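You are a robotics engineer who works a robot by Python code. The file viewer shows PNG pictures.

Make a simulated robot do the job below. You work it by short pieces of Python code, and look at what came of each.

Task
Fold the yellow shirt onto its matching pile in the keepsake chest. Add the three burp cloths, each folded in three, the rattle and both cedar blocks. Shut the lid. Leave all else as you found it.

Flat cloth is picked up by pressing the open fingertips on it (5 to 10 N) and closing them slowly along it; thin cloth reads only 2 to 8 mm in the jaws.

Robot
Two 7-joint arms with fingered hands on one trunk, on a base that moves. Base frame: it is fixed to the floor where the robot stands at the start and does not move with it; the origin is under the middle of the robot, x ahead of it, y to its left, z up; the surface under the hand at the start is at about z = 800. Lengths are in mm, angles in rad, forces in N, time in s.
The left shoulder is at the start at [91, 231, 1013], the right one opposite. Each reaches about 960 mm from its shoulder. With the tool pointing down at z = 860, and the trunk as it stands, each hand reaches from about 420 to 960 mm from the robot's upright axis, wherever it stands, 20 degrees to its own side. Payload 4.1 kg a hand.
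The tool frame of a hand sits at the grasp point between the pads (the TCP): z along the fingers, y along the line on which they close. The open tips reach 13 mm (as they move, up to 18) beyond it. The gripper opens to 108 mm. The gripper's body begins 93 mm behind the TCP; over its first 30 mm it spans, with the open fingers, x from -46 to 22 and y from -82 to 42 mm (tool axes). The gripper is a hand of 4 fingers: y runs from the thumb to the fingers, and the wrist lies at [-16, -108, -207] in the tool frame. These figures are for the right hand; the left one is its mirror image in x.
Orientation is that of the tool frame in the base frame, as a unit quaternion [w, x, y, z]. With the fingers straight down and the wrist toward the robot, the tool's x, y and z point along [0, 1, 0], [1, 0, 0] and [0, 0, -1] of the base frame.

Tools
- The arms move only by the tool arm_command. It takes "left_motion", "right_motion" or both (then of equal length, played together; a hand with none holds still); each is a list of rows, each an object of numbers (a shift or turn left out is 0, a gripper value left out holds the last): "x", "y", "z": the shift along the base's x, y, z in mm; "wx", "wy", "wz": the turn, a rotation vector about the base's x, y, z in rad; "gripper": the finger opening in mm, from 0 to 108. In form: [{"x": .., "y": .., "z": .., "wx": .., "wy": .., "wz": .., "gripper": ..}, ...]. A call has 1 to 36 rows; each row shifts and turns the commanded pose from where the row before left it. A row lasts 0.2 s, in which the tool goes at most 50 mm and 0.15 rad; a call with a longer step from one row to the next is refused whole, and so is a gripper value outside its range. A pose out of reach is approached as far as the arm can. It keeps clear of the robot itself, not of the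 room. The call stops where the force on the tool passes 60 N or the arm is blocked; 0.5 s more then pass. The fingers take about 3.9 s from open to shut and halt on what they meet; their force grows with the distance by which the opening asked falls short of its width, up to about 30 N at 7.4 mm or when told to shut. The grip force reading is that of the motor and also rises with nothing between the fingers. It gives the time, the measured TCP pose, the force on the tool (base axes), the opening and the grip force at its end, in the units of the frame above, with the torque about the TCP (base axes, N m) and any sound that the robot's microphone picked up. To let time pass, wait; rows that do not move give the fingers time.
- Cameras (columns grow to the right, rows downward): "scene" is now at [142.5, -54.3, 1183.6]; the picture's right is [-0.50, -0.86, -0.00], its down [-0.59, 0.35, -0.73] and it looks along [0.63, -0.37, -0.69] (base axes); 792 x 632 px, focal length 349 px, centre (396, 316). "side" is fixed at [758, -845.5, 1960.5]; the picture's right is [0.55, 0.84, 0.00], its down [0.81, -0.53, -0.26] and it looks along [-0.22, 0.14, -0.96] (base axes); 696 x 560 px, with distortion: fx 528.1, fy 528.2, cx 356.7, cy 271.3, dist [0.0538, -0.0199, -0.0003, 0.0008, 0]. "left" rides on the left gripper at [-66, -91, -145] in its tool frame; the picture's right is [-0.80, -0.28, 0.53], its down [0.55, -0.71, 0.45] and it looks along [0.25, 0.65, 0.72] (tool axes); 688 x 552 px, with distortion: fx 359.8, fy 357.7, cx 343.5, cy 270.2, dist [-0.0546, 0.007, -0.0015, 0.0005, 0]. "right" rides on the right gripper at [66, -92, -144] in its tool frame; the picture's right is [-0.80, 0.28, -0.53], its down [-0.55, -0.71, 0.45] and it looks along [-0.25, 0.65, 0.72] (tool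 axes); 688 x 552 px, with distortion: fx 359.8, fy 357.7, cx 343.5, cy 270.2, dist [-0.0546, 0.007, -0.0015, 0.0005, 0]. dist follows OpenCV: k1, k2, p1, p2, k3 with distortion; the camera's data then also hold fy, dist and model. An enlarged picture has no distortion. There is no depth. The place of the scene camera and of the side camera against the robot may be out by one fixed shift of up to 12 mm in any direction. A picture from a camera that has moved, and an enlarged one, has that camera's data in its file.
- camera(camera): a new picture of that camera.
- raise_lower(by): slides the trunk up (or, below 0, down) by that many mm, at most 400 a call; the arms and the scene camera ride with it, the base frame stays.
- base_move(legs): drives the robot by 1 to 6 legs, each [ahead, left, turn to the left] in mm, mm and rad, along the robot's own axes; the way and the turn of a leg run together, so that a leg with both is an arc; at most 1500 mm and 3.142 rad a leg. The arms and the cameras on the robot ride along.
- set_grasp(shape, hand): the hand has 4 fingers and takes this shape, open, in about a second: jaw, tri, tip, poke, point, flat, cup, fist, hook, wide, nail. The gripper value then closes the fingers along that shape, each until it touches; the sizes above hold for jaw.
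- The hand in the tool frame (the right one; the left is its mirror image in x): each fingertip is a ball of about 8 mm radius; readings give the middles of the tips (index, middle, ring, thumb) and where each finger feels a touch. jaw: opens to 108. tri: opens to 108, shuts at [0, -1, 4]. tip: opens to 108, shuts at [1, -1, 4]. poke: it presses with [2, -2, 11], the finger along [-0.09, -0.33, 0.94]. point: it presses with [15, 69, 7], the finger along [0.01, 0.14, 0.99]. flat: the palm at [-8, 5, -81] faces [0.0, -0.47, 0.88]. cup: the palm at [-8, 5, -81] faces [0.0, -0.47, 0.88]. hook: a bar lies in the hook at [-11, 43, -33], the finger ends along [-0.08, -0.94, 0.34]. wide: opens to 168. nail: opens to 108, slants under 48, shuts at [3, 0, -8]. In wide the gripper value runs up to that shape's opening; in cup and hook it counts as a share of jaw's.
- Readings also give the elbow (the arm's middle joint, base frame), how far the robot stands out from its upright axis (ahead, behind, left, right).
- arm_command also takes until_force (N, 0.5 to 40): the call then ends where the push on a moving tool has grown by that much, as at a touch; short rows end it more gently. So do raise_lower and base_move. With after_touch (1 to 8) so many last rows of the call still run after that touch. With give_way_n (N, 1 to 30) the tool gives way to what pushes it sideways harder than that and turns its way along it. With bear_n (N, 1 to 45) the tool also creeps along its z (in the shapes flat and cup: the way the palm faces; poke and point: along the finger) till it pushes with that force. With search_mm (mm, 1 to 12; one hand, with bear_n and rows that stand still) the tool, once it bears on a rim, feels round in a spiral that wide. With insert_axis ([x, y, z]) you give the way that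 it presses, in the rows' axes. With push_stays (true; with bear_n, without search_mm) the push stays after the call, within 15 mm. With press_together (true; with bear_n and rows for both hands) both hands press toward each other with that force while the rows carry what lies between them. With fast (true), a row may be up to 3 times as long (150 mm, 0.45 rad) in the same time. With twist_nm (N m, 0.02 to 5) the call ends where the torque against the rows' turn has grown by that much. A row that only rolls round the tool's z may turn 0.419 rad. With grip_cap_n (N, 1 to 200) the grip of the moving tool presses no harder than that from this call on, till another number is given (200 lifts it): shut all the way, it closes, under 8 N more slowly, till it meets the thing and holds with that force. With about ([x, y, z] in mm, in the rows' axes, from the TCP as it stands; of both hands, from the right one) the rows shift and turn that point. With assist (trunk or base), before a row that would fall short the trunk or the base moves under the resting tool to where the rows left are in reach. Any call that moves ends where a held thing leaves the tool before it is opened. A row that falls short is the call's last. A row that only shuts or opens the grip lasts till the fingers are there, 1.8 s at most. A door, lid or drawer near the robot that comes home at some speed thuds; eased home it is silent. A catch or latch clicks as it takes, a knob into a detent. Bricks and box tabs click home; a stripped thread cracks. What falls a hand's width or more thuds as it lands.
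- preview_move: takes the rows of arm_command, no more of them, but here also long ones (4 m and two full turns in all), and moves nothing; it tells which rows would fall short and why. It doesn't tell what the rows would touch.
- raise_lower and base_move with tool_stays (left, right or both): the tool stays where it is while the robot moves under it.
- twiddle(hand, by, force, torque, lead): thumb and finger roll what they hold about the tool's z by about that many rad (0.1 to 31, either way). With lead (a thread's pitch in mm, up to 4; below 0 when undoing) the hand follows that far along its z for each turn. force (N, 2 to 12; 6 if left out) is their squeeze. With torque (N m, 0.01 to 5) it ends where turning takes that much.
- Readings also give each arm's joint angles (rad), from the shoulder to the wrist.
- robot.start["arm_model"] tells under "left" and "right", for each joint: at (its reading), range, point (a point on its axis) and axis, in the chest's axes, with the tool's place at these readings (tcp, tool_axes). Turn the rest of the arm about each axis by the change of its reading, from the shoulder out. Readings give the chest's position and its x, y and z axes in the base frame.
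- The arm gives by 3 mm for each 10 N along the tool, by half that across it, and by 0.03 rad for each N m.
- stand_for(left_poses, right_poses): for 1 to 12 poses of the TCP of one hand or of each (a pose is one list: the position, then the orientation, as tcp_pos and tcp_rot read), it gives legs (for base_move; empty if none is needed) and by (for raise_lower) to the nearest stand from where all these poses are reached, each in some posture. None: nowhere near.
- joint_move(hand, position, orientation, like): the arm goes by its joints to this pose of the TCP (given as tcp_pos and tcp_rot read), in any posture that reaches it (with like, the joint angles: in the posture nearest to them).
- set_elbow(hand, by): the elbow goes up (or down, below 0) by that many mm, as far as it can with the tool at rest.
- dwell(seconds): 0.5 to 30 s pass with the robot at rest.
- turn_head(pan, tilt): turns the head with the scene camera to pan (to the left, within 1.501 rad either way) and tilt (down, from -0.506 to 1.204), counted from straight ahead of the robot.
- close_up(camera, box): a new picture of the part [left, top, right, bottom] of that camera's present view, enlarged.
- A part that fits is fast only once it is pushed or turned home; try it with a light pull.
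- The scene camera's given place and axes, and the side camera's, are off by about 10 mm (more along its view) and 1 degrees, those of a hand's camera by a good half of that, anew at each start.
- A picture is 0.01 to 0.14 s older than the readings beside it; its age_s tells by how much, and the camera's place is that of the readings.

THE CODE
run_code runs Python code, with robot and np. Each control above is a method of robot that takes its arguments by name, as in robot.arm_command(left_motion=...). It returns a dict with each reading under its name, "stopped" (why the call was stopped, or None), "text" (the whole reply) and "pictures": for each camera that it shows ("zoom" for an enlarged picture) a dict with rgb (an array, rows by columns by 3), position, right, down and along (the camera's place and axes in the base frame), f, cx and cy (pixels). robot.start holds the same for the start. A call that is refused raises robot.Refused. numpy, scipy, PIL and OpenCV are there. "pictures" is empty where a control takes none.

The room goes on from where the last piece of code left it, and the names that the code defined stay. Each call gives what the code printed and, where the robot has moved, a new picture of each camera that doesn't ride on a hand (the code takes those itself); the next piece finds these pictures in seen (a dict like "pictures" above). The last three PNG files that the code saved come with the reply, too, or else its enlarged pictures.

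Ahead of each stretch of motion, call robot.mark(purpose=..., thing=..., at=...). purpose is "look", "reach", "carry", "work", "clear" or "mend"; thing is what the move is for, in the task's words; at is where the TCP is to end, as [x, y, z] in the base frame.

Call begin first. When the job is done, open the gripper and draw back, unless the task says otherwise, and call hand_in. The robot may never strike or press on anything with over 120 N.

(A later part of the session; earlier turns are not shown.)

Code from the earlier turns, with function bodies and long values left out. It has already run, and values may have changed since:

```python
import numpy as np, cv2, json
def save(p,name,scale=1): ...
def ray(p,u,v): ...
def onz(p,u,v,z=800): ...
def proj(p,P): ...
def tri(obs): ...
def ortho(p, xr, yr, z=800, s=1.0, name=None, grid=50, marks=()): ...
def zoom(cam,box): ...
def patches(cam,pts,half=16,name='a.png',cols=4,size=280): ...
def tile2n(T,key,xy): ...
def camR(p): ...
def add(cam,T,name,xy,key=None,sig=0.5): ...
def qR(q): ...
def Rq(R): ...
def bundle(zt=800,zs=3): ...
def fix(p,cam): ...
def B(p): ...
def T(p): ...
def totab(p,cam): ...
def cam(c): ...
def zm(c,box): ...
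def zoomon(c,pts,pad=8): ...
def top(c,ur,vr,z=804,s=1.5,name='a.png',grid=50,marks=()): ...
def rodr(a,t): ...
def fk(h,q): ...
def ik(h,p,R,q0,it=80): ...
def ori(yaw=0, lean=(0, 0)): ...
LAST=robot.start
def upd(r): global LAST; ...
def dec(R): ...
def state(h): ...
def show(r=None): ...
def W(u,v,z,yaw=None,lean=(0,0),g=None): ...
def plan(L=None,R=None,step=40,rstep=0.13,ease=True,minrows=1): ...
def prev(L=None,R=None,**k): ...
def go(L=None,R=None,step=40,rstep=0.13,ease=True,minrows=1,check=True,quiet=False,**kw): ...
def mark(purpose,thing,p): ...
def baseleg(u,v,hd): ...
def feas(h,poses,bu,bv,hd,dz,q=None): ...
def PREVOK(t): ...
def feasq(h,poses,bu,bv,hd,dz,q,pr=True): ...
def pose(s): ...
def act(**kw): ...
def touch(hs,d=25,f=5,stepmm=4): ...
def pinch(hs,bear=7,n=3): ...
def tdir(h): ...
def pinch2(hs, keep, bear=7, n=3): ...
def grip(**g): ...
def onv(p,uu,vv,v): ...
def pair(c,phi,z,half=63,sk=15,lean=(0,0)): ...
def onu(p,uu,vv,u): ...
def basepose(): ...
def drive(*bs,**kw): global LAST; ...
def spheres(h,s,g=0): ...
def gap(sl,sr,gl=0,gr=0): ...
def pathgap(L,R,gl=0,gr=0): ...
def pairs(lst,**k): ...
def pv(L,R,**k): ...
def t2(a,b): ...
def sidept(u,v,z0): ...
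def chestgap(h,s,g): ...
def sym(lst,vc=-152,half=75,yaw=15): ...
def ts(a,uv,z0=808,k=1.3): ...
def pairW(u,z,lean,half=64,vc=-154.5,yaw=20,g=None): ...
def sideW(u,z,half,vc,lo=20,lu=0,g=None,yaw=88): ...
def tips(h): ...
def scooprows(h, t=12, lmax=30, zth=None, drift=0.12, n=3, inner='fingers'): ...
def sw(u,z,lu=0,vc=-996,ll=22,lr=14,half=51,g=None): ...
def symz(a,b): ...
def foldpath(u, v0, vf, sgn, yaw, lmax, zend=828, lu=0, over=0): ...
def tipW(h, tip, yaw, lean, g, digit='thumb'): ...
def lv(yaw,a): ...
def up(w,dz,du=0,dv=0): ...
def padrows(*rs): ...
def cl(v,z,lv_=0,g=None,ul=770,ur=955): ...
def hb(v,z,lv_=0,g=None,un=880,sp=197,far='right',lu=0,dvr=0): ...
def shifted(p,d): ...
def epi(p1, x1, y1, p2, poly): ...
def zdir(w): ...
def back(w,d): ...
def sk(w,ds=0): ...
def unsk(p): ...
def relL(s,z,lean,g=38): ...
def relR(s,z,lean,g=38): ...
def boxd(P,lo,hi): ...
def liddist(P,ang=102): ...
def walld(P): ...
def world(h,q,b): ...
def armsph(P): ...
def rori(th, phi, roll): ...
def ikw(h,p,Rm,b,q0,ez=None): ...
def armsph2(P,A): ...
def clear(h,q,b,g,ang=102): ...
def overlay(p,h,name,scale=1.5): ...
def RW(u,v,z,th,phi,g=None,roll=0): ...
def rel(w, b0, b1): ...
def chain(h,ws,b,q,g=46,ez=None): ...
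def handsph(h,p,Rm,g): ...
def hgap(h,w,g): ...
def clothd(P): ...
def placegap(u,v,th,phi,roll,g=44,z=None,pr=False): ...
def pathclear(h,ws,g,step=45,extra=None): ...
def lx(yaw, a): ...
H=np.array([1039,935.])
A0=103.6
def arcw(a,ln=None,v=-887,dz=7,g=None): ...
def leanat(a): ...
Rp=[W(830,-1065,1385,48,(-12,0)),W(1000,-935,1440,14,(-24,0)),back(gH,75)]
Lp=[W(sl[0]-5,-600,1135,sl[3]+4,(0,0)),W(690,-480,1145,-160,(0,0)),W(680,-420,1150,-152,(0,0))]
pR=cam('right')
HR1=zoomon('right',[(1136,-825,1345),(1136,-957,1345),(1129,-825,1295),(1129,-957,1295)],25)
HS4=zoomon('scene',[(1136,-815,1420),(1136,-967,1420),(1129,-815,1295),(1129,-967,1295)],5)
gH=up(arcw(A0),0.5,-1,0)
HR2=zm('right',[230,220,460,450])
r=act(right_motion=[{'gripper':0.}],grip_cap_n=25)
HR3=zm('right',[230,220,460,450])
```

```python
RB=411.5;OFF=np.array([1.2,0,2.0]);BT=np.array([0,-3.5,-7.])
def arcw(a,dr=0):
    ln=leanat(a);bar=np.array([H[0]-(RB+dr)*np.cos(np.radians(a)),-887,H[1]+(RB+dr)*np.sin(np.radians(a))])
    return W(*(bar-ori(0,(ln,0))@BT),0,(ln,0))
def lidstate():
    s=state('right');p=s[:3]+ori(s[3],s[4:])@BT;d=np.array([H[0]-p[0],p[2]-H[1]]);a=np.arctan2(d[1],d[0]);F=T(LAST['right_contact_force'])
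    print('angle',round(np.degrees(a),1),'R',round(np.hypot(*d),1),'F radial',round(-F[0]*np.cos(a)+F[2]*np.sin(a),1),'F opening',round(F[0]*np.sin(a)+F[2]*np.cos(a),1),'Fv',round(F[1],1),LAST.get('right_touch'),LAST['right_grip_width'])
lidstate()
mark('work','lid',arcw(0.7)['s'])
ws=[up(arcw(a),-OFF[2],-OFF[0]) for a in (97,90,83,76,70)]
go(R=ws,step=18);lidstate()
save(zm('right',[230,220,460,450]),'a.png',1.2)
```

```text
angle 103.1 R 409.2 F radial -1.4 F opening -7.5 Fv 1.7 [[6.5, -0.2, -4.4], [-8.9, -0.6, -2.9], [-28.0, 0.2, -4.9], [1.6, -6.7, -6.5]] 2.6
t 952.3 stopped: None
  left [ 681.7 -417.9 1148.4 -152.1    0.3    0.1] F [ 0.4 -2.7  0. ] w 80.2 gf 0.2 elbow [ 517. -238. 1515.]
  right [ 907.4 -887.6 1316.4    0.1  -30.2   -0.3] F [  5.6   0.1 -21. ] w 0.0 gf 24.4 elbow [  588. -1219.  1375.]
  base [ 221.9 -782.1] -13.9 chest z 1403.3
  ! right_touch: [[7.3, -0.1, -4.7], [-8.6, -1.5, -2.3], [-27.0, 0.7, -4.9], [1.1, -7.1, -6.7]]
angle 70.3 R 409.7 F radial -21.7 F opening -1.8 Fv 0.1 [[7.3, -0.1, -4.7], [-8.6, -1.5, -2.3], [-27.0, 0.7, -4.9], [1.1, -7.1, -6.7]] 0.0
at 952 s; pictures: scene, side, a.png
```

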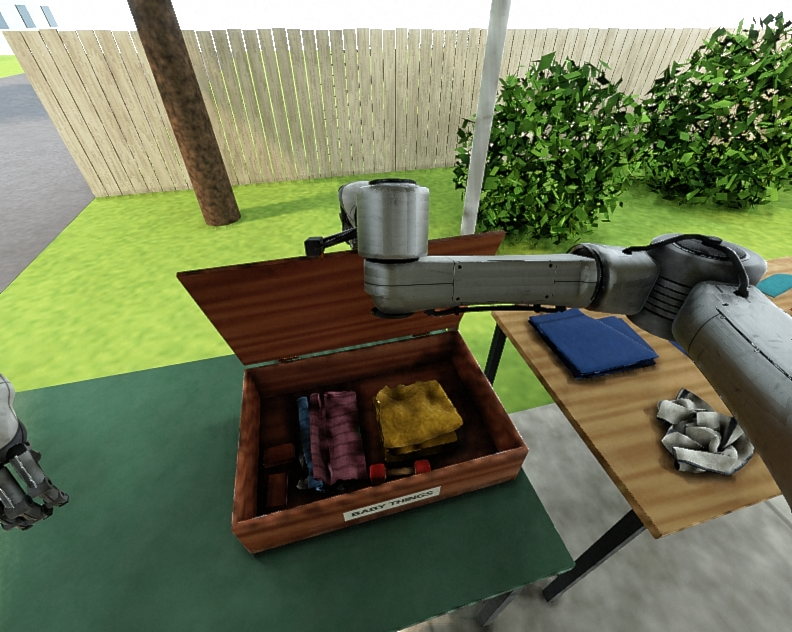

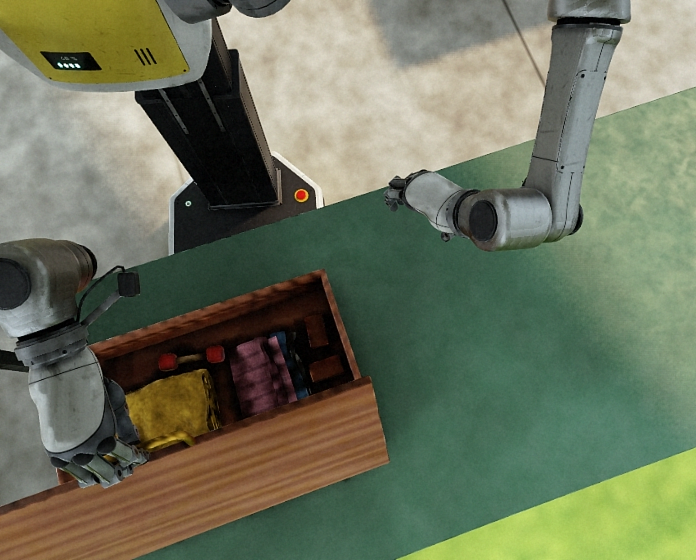

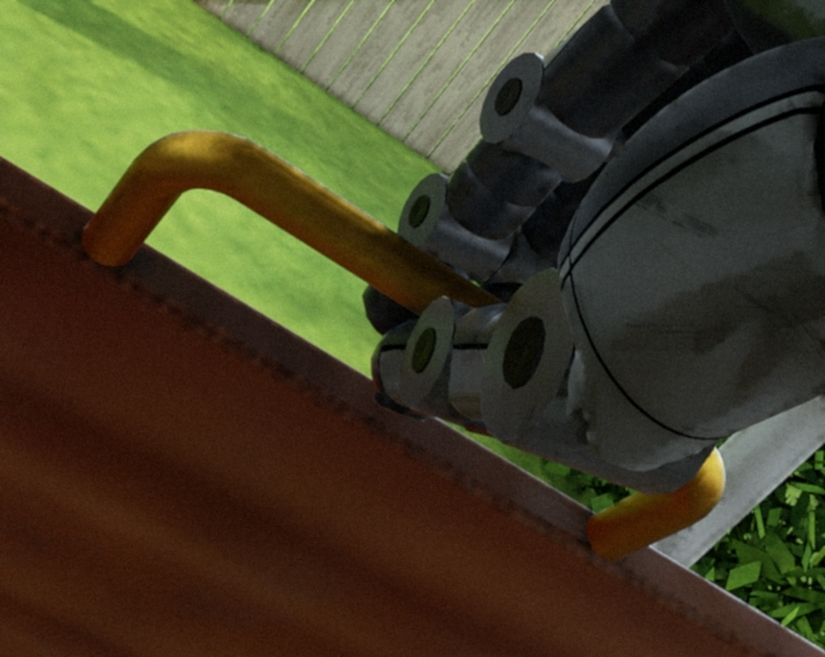

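```python
RB=409.7
ws=[arcw(a,dr) for a,dr in ((65,-3),(58,-4),(51,-4.5),(44,-4.5))]
go(R=ws,step=18);lidstate()
save(zm('right',[230,220,460,450]),'a.png',1.2)
```

```text
t 955.2 stopped: None
  left [ 681.3 -418.1 1148.7 -152.1    0.3    0. ] F [ 1.2 -2.1 -0.1] w 80.2 gf 0.1 elbow [ 519. -239. 1515.]
  right [ 754.  -887.8 1219.    -0.2  -36.     0.1] F [  7.1  -0.4 -11.5] w 0.0 gf 25.1 elbow [  551. -1238.  1282.]
  base [ 221.9 -782.1] -13.9 chest z 1404.1
  ! right_touch: [[9.0, 4.0, -11.3], -, [-27.8, 2.4, -7.3], [2.3, -5.7, -4.9]]
angle 44.6 R 409.8 F radial -13.2 F opening -3.2 Fv -0.4 [[9.0, 4.0, -11.3], None, [-27.8, 2.4, -7.3], [2.3, -5.7, -4.9]] 0.0
at 955 s; pictures: scene, side, a.png
```

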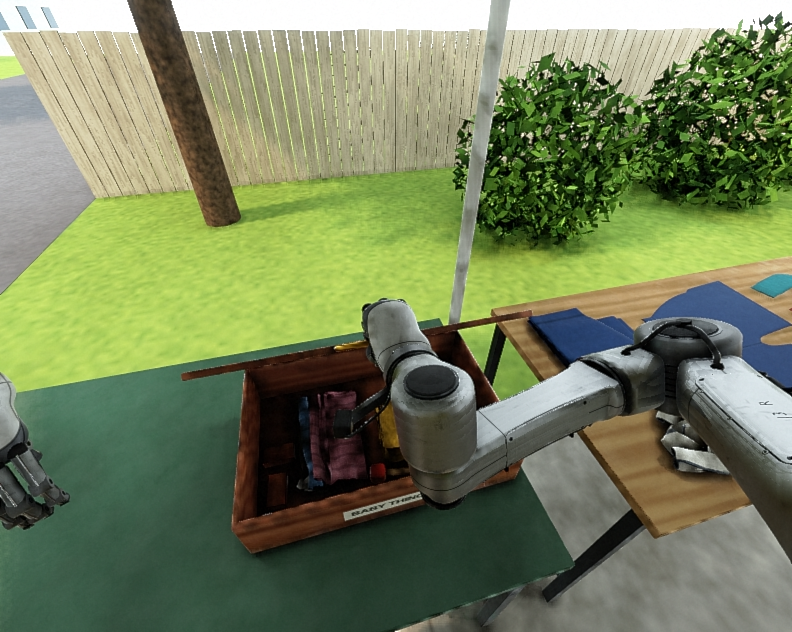

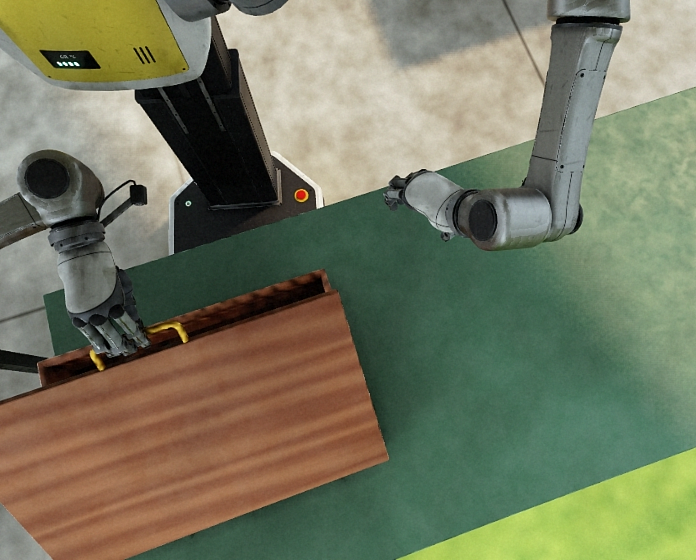

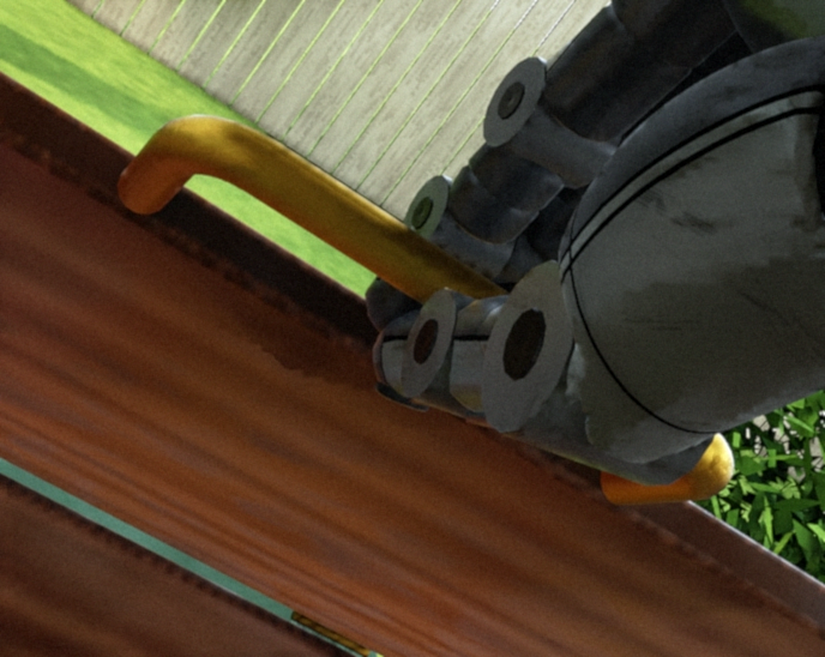

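```python
RB=409.8
ws=[arcw(a,dr) for a,dr in ((38,-2),(30,-2.5),(22,-2.5),(14,-2.5),(5.5,-2.5))]
pathclear('right',ws,5,step=40)
go(R=ws,step=18);lidstate()
save(zm('right',[130,150,560,520]),'a.png',1.2)
save(zm('scene',[220,420,540,600]),'b.png',1.2)
```

```text
[(261, 331, 285, 281, 0), (225, 348, 256, 257, 0), (190, 363, 229, 237, 0), (154, 374, 202, 221, 0), (117, 382, 176, 205, 0), (80, 385, 152, 183, 0), (43, 385, 131, 164, 0), (27, 385, 121, 158, 0)]
q [ 0.7   0.46 -2.02  1.78 -1.06 -1.75  2.09]
t 959.1 stopped: None
  left [ 679.9 -417.9 1149.2 -152.1    0.3    0. ] F [ 0.7 -2.   0.7] w 80.2 gf 0.1 elbow [ 521. -240. 1514.]
  right [ 638.3 -886.7  974.    -0.1  -55.     0.4] F [-1.4  0.5 -2.5] w 0.0 gf 25.0 elbow [  428. -1213.  1120.]
  base [ 221.9 -782.1] -13.9 chest z 1403.4
  ! right_touch: [[9.8, 2.4, -14.2], -, [-29.3, 2.0, -11.3], -]
angle 5.6 R 410.4 F radial 1.1 F opening -2.6 Fv 0.5 [[9.8, 2.4, -14.2], None, [-29.3, 2.0, -11.3], None] 0.0
at 959 s; pictures: scene, side, a.png, b.png
```

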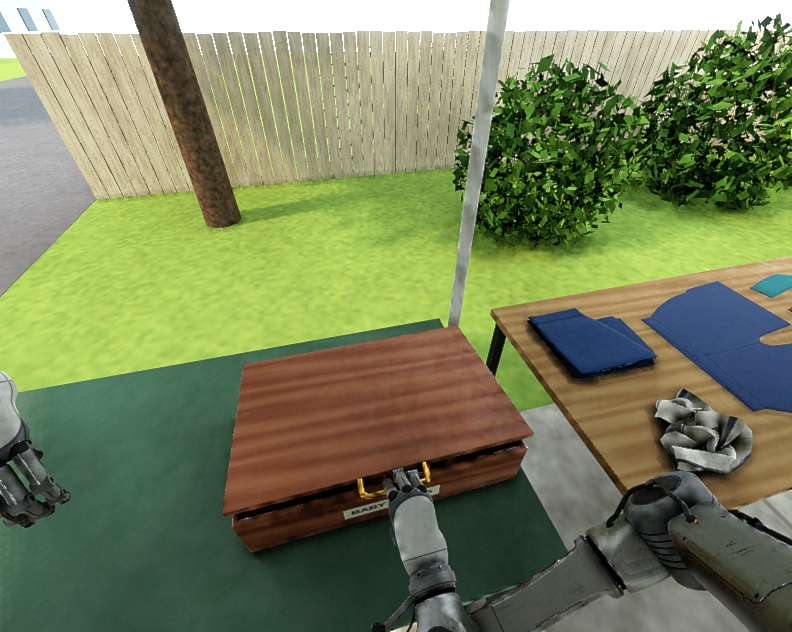

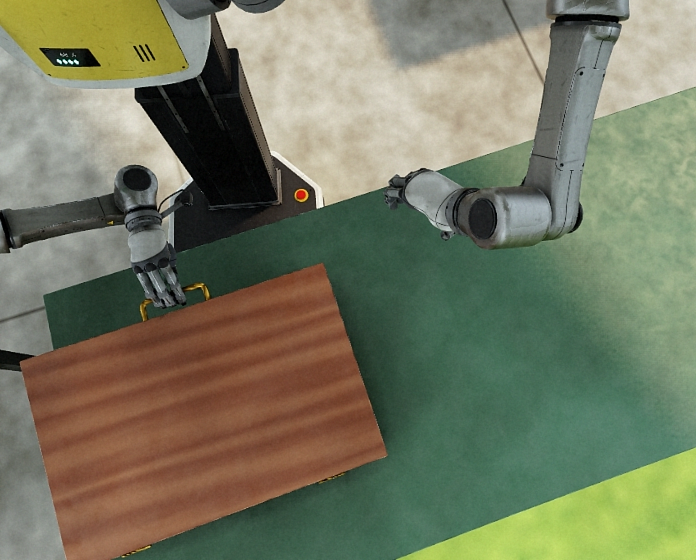

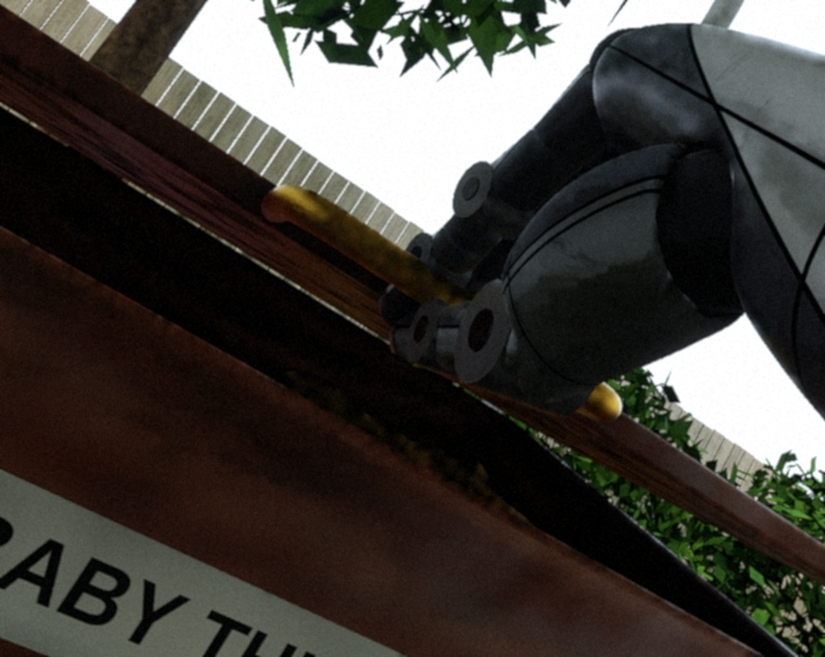

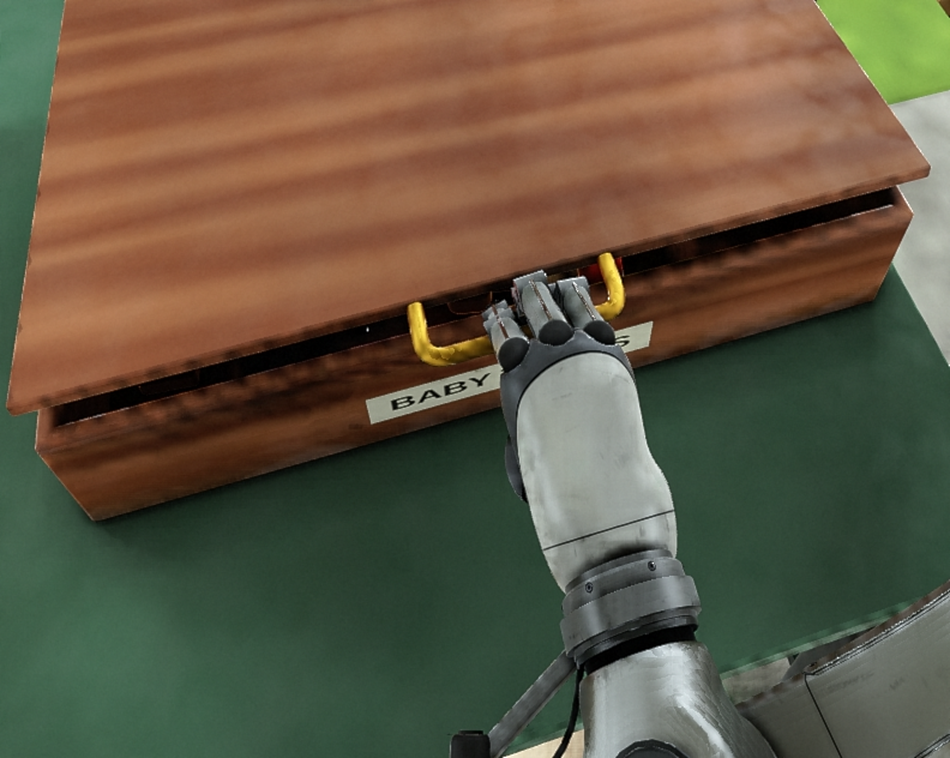

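```python
RB=410.6
ws=[arcw(a) for a in (3,1,-1)]
go(R=ws,step=3.2,ease=False,until_force=7);lidstate();print(LAST['text'][-600:])
save(zm('right',[130,150,560,520]),'a.png',1.2)
save(zm('scene',[220,420,540,600]),'b.png',1.2)
```

```text
t 962.8 stopped: stopped in row 15 (right hand): the force on the tool changed by as much as was asked; the commanded pose now lies on the row's line, as far along as the tool got
  left [ 680.5 -418.  1149.1 -152.1    0.2    0.1] F [ 0.6 -2.4  0.6] w 80.2 gf 0.1 elbow [ 521. -240. 1514.]
  right [ 635.9 -886.5  933.4    0.   -57.7   -0.2] F [ 0.3  1.5 -7.7] w 0.0 gf 25.2 elbow [  416. -1200.  1105.]
  base [ 221.9 -782.1] -13.9 chest z 1403.5
  ! right_touch: [[9.9, 3.3, -14.0], -, [-28.8, 1.7, -10.7], [1.9, -4.1, -5.2]]
angle -0.1 R 410.9 F radial -0.3 F opening -7.7 Fv 1.5 [[9.9, 3.3, -14.0], None, [-28.8, 1.7, -10.7], [1.9, -4.1, -5.2]] 0.0
597, 0.435, -1.974, 1.607, -1.178, -1.693, 2.152]
right_elbow: [98.0, -1266.0, 1105.0]
right joints allow a turn about the tool's z of: [2.094, -3.316]
trunk travel left (down, up): [-911.0, 29.0]
robot x, y, heading: [16.2, -812.8, -0.5]
stands out: [500.0, 290.0, 680.0, 440.0]
chest position: [21.9, -816.0, 1403.5]
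chest axes: [[0.877, -0.4804, -0.0035], [0.4804, 0.877, -0.0016], [0.0038, -0.0003, 1.0]]
head pan, tilt: [0.0, 0.698]
stopped in row 15 (right hand): the force on the tool changed by as much as was asked; the commanded pose now lies on the row's line, as far along as the tool got
at 963 s; pictures: scene, side, a.png, b.png
```

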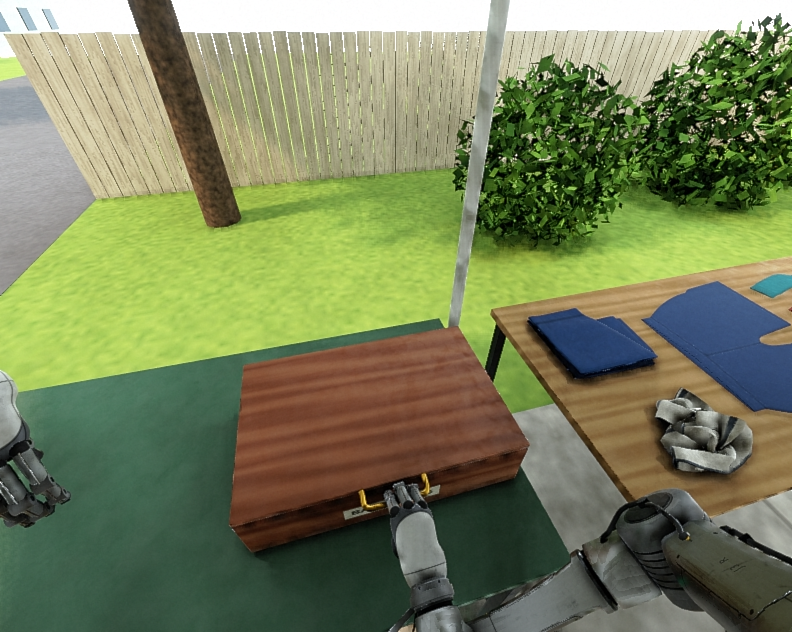

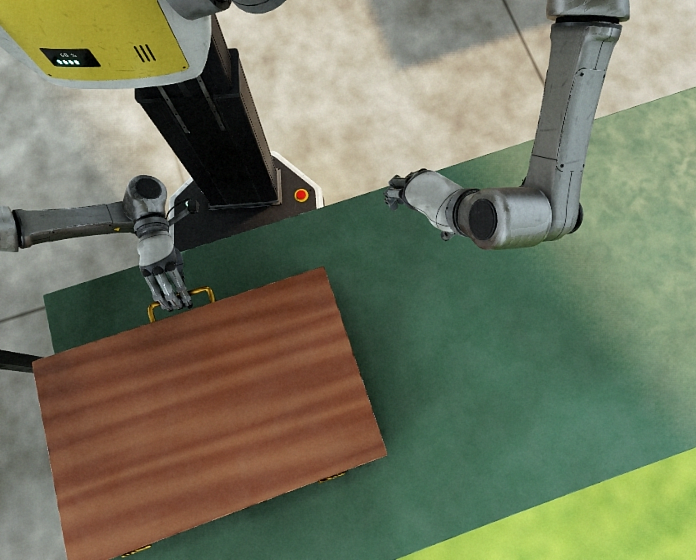

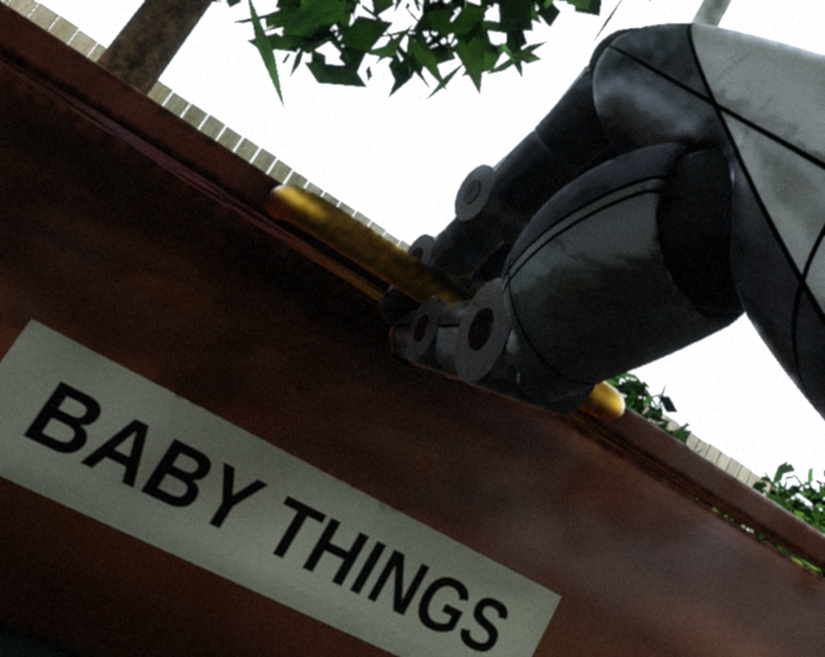

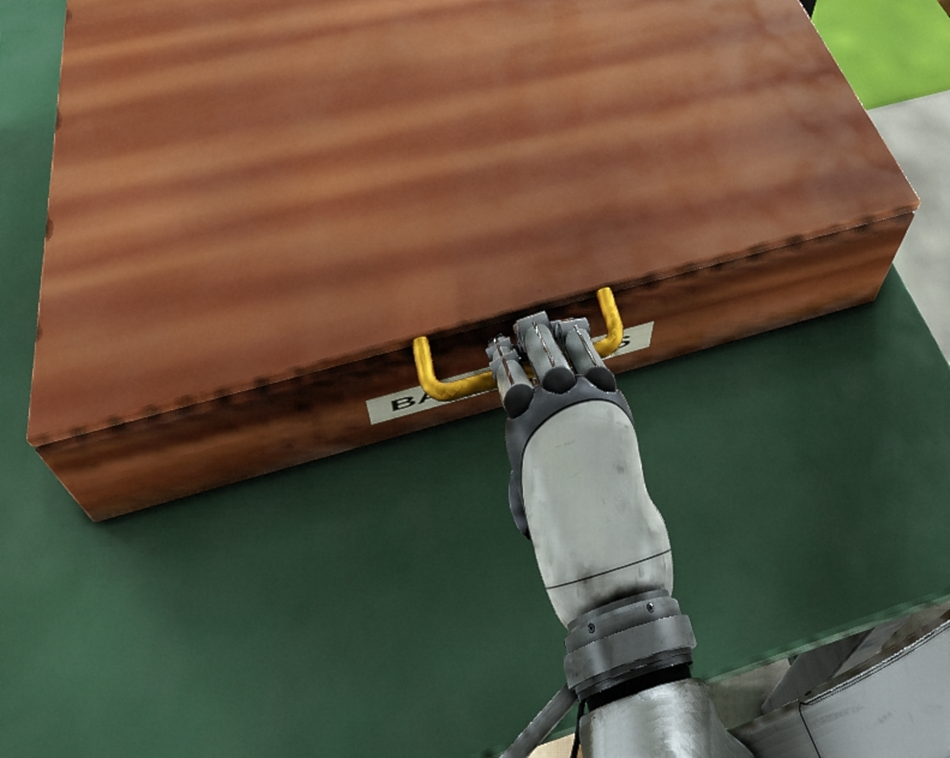

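```python
r=act(right_motion=[{'z':-1.2}]*3+[{'z':0.}]*2);show(r);lidstate()
save(zm('right',[130,150,560,520]),'a.png',1.2)
```

```text
t 964.3 stopped: None
  left [ 680.5 -418.1 1149.  -152.1    0.3    0. ] F [ 0.6 -2.4  0.6] w 80.2 gf 0.0 elbow [ 521. -240. 1514.]
  right [ 635.9 -886.5  930.7   -0.   -57.7   -0.3] F [ 1.9  1.5 -3.8] w 0.0 gf 24.8 elbow [  415. -1198.  1104.]
  base [ 221.9 -782.1] -13.9 chest z 1403.6
  ! right_touch: [[10.3, 3.6, -13.6], -, [-28.8, 1.5, -10.8], [1.7, -4.1, -5.3]]
angle -0.5 R 410.9 F radial -1.8 F opening -3.8 Fv 1.5 [[10.3, 3.6, -13.6], None, [-28.8, 1.5, -10.8], [1.7, -4.1, -5.3]] 0.0
at 964 s; pictures: scene, side, a.png
```

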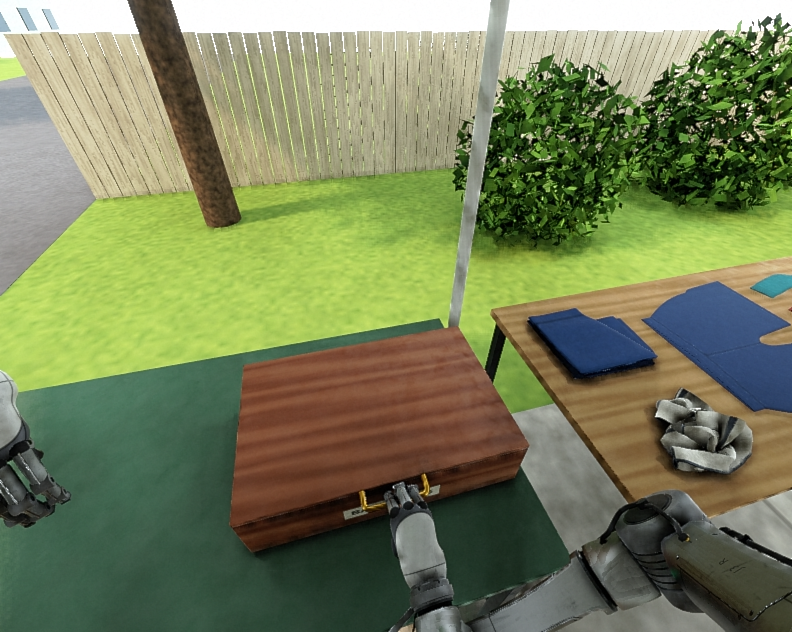

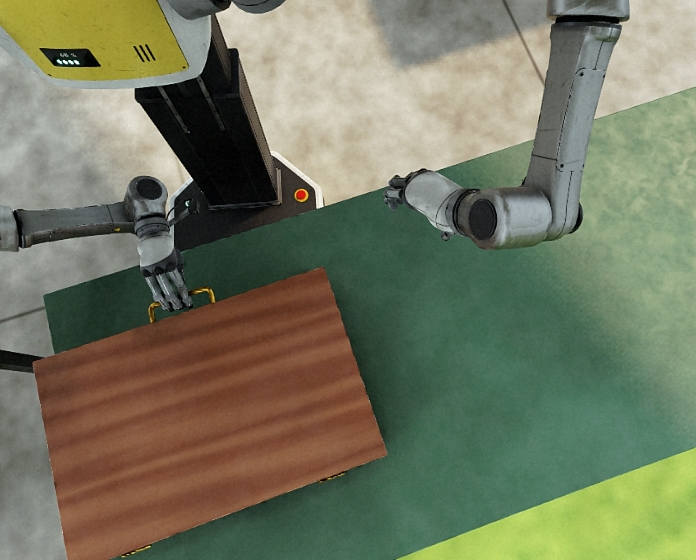

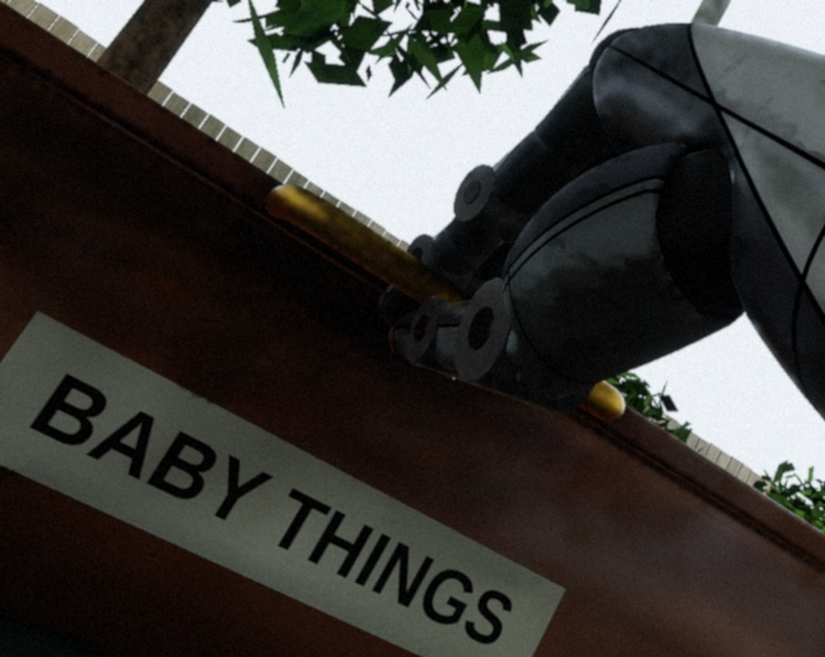

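```python
r=act(right_motion=[{'z':-1.0}]*2+[{'z':0.}]*2);lidstate()
s=state('right');w0=dict(s=s,g=32)
mark('clear','lid',up(back(w0,90),45,10)['s'])
zt=ori(s[3],s[4:])[:,2];d=B(-zt*1.6)
rows=[{'gripper':32.}]+[{'x':float(d[0]),'y':float(d[1]),'z':float(d[2])} for _ in range(5)]
rows[0].update(z=0.2)
r=act(right_motion=rows);show(r);print(tips('right'),LAST.get('right_touch'))
save(zm('right',[130,150,560,520]),'a.png',1.2)
```

```text
angle -0.6 R 411.1 F radial -1.7 F opening 0.3 Fv 1.3 [[9.2, 4.0, -13.2], None, [-29.4, 2.7, -11.6], None] 0.0
t 969.7 stopped: None
  left [ 680.1 -417.9 1149.2 -152.1    0.2    0.1] F [ 0.7 -2.6  0.8] w 80.2 gf 0.2 elbow [ 522. -240. 1514.]
  right [ 630.  -885.5  928.9    0.1  -57.7   -0.3] F [-2.7  2.7 -0.8] w 30.2 gf 0.1 elbow [  409. -1198.  1101.]
  base [ 221.9 -782.1] -13.9 chest z 1403.6
[[ 646.5 -876.3  945.6]
 [ 646.6 -895.7  946.8]
 [ 643.  -913.2  948.4]
 [ 619.2 -888.1  907.9]] None
at 970 s; pictures: scene, side, a.png
```

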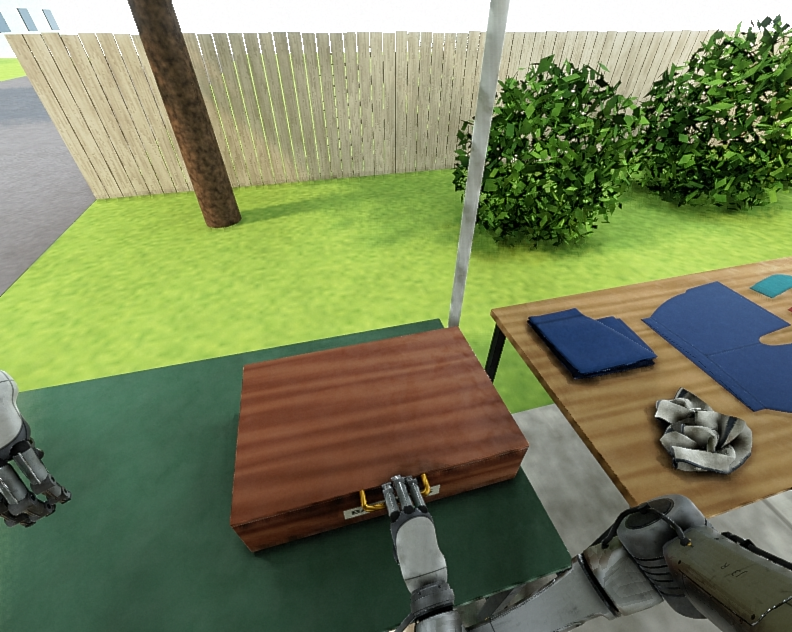

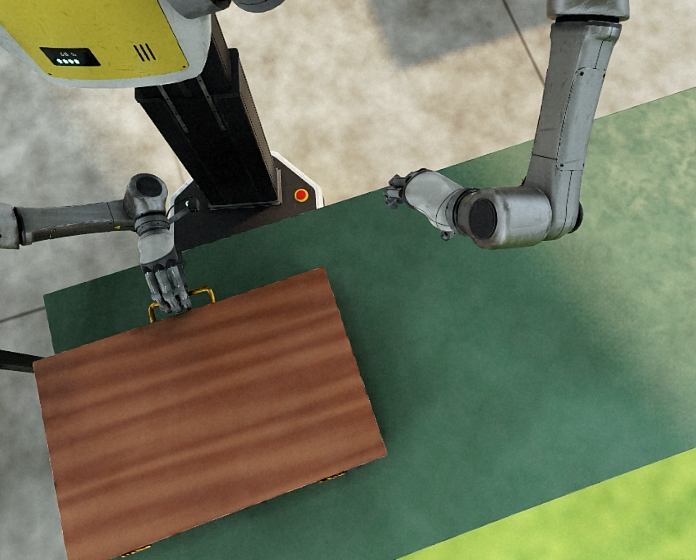

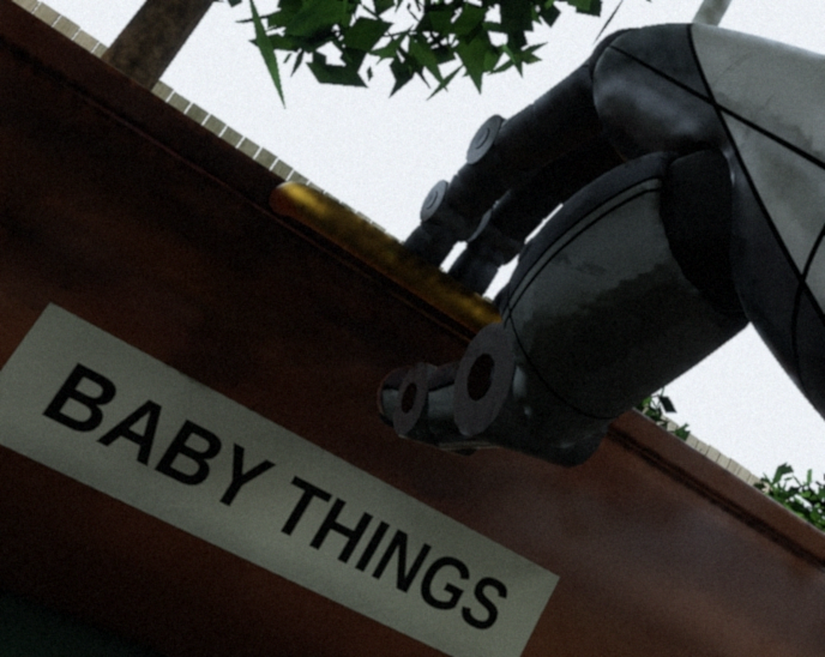

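```python
s=state('right');w0=dict(s=s,g=None)
w1=up(back(w0,45),2);w2=W(560,-915,1030,0,(-48,0),g=60)
print(w1,pv(None,[w1,w2],step=25));pathclear('right',[w1,w2],40,step=25)
mark('clear','lid',w2['s'])
go(R=[w1,w2],step=25)
save(zm('scene',[200,300,580,600]),'a.png',1.3)
save(cam('right'),'b.png',1.2)
save(cam('left'),'c.png',1.0)
```

```text
{'s': array([ 591.99802968, -885.68539288,  954.95681371,    0.14023014,  -57.68288056,   -0.26563667]), 'g': None} (7, 'every row is in reach')
[(21, 395, 119, 169, 0), (44, 415, 142, 190, 0), (63, 430, 161, 206, 0), (82, 441, 177, 220, 0), (100, 450, 193, 235, 0), (118, 460, 209, 252, 0), (127, 465, 218, 258, 0)]
q [ 0.59  0.61 -2.02  2.14 -1.15 -1.79  1.84]
t 971.4 stopped: None
  left [ 680.1 -417.7 1149.  -152.1    0.2    0.1] F [ 0.3 -2.2  0.8] w 80.2 gf 0.0 elbow [ 522. -240. 1514.]
  right [ 560.2 -914.6 1030.2   -0.1  -47.6    0.1] F [-1.7  3.2 -0.5] w 57.3 gf 0.1 elbow [  358. -1261.  1117.]
  base [ 221.9 -782.1] -13.9 chest z 1403.6
at 971 s; pictures: scene, side, a.png, b.png, c.png
```

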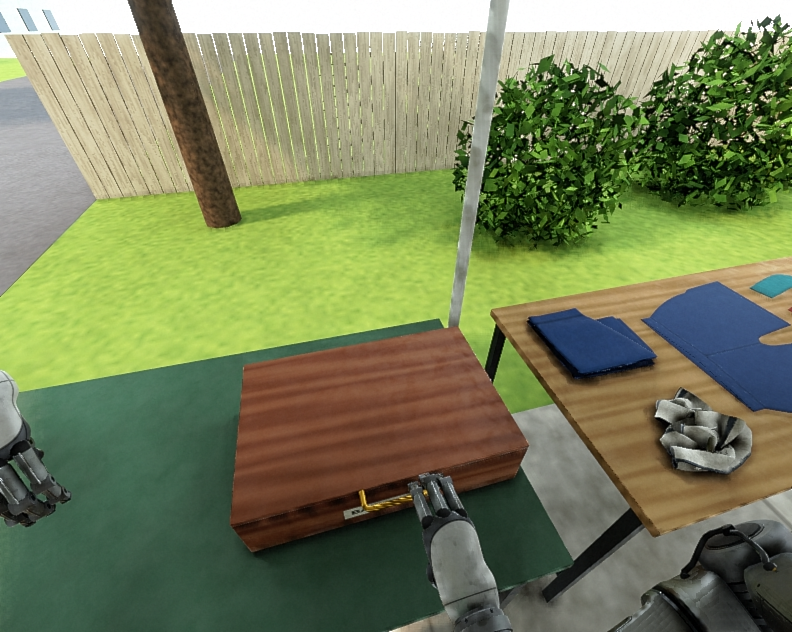

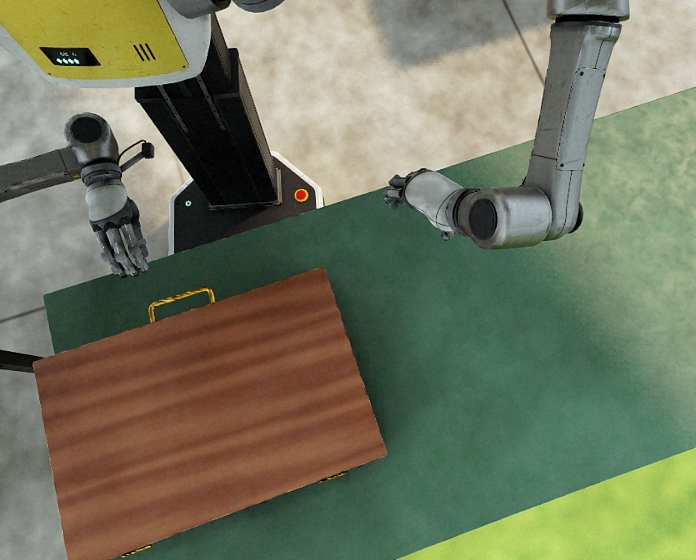

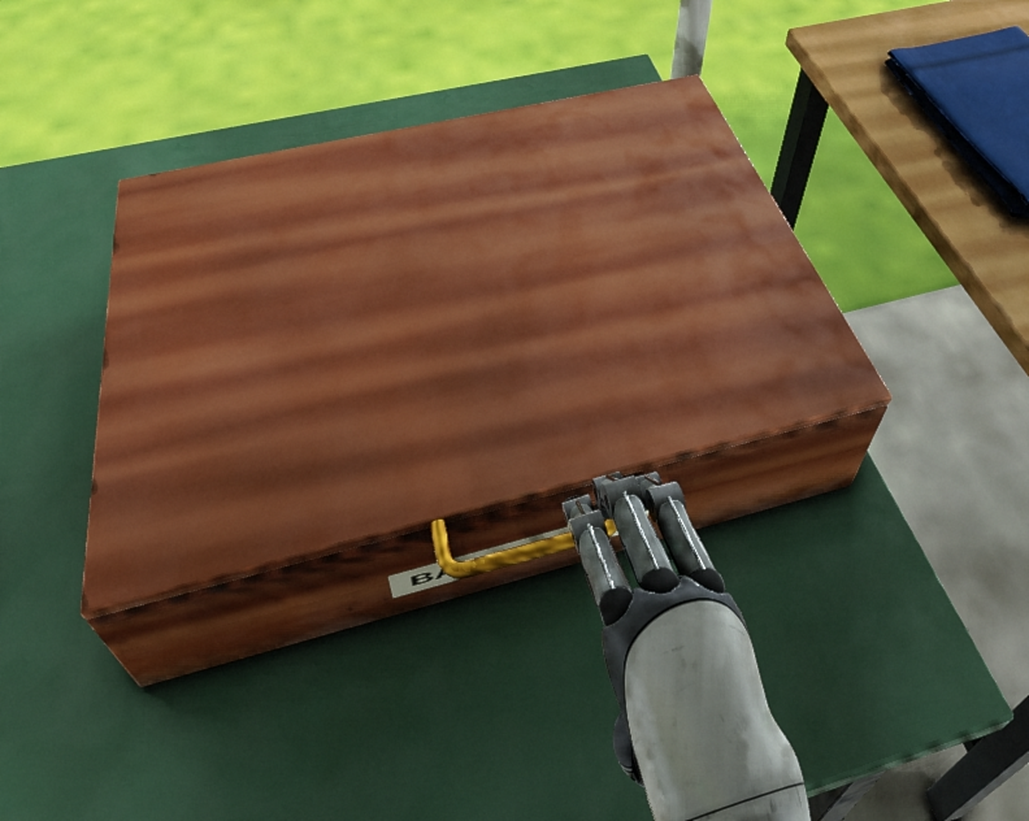

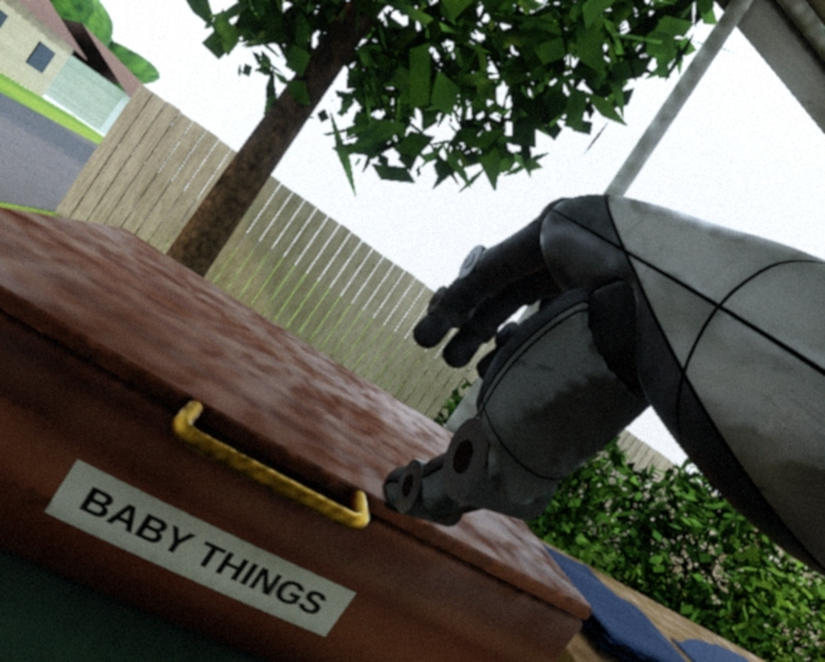

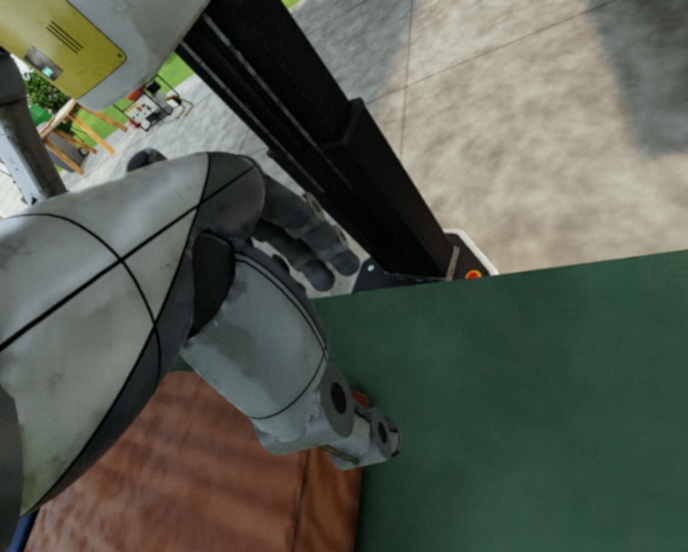

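Request:
hand_in()

```text
Handed in.
```

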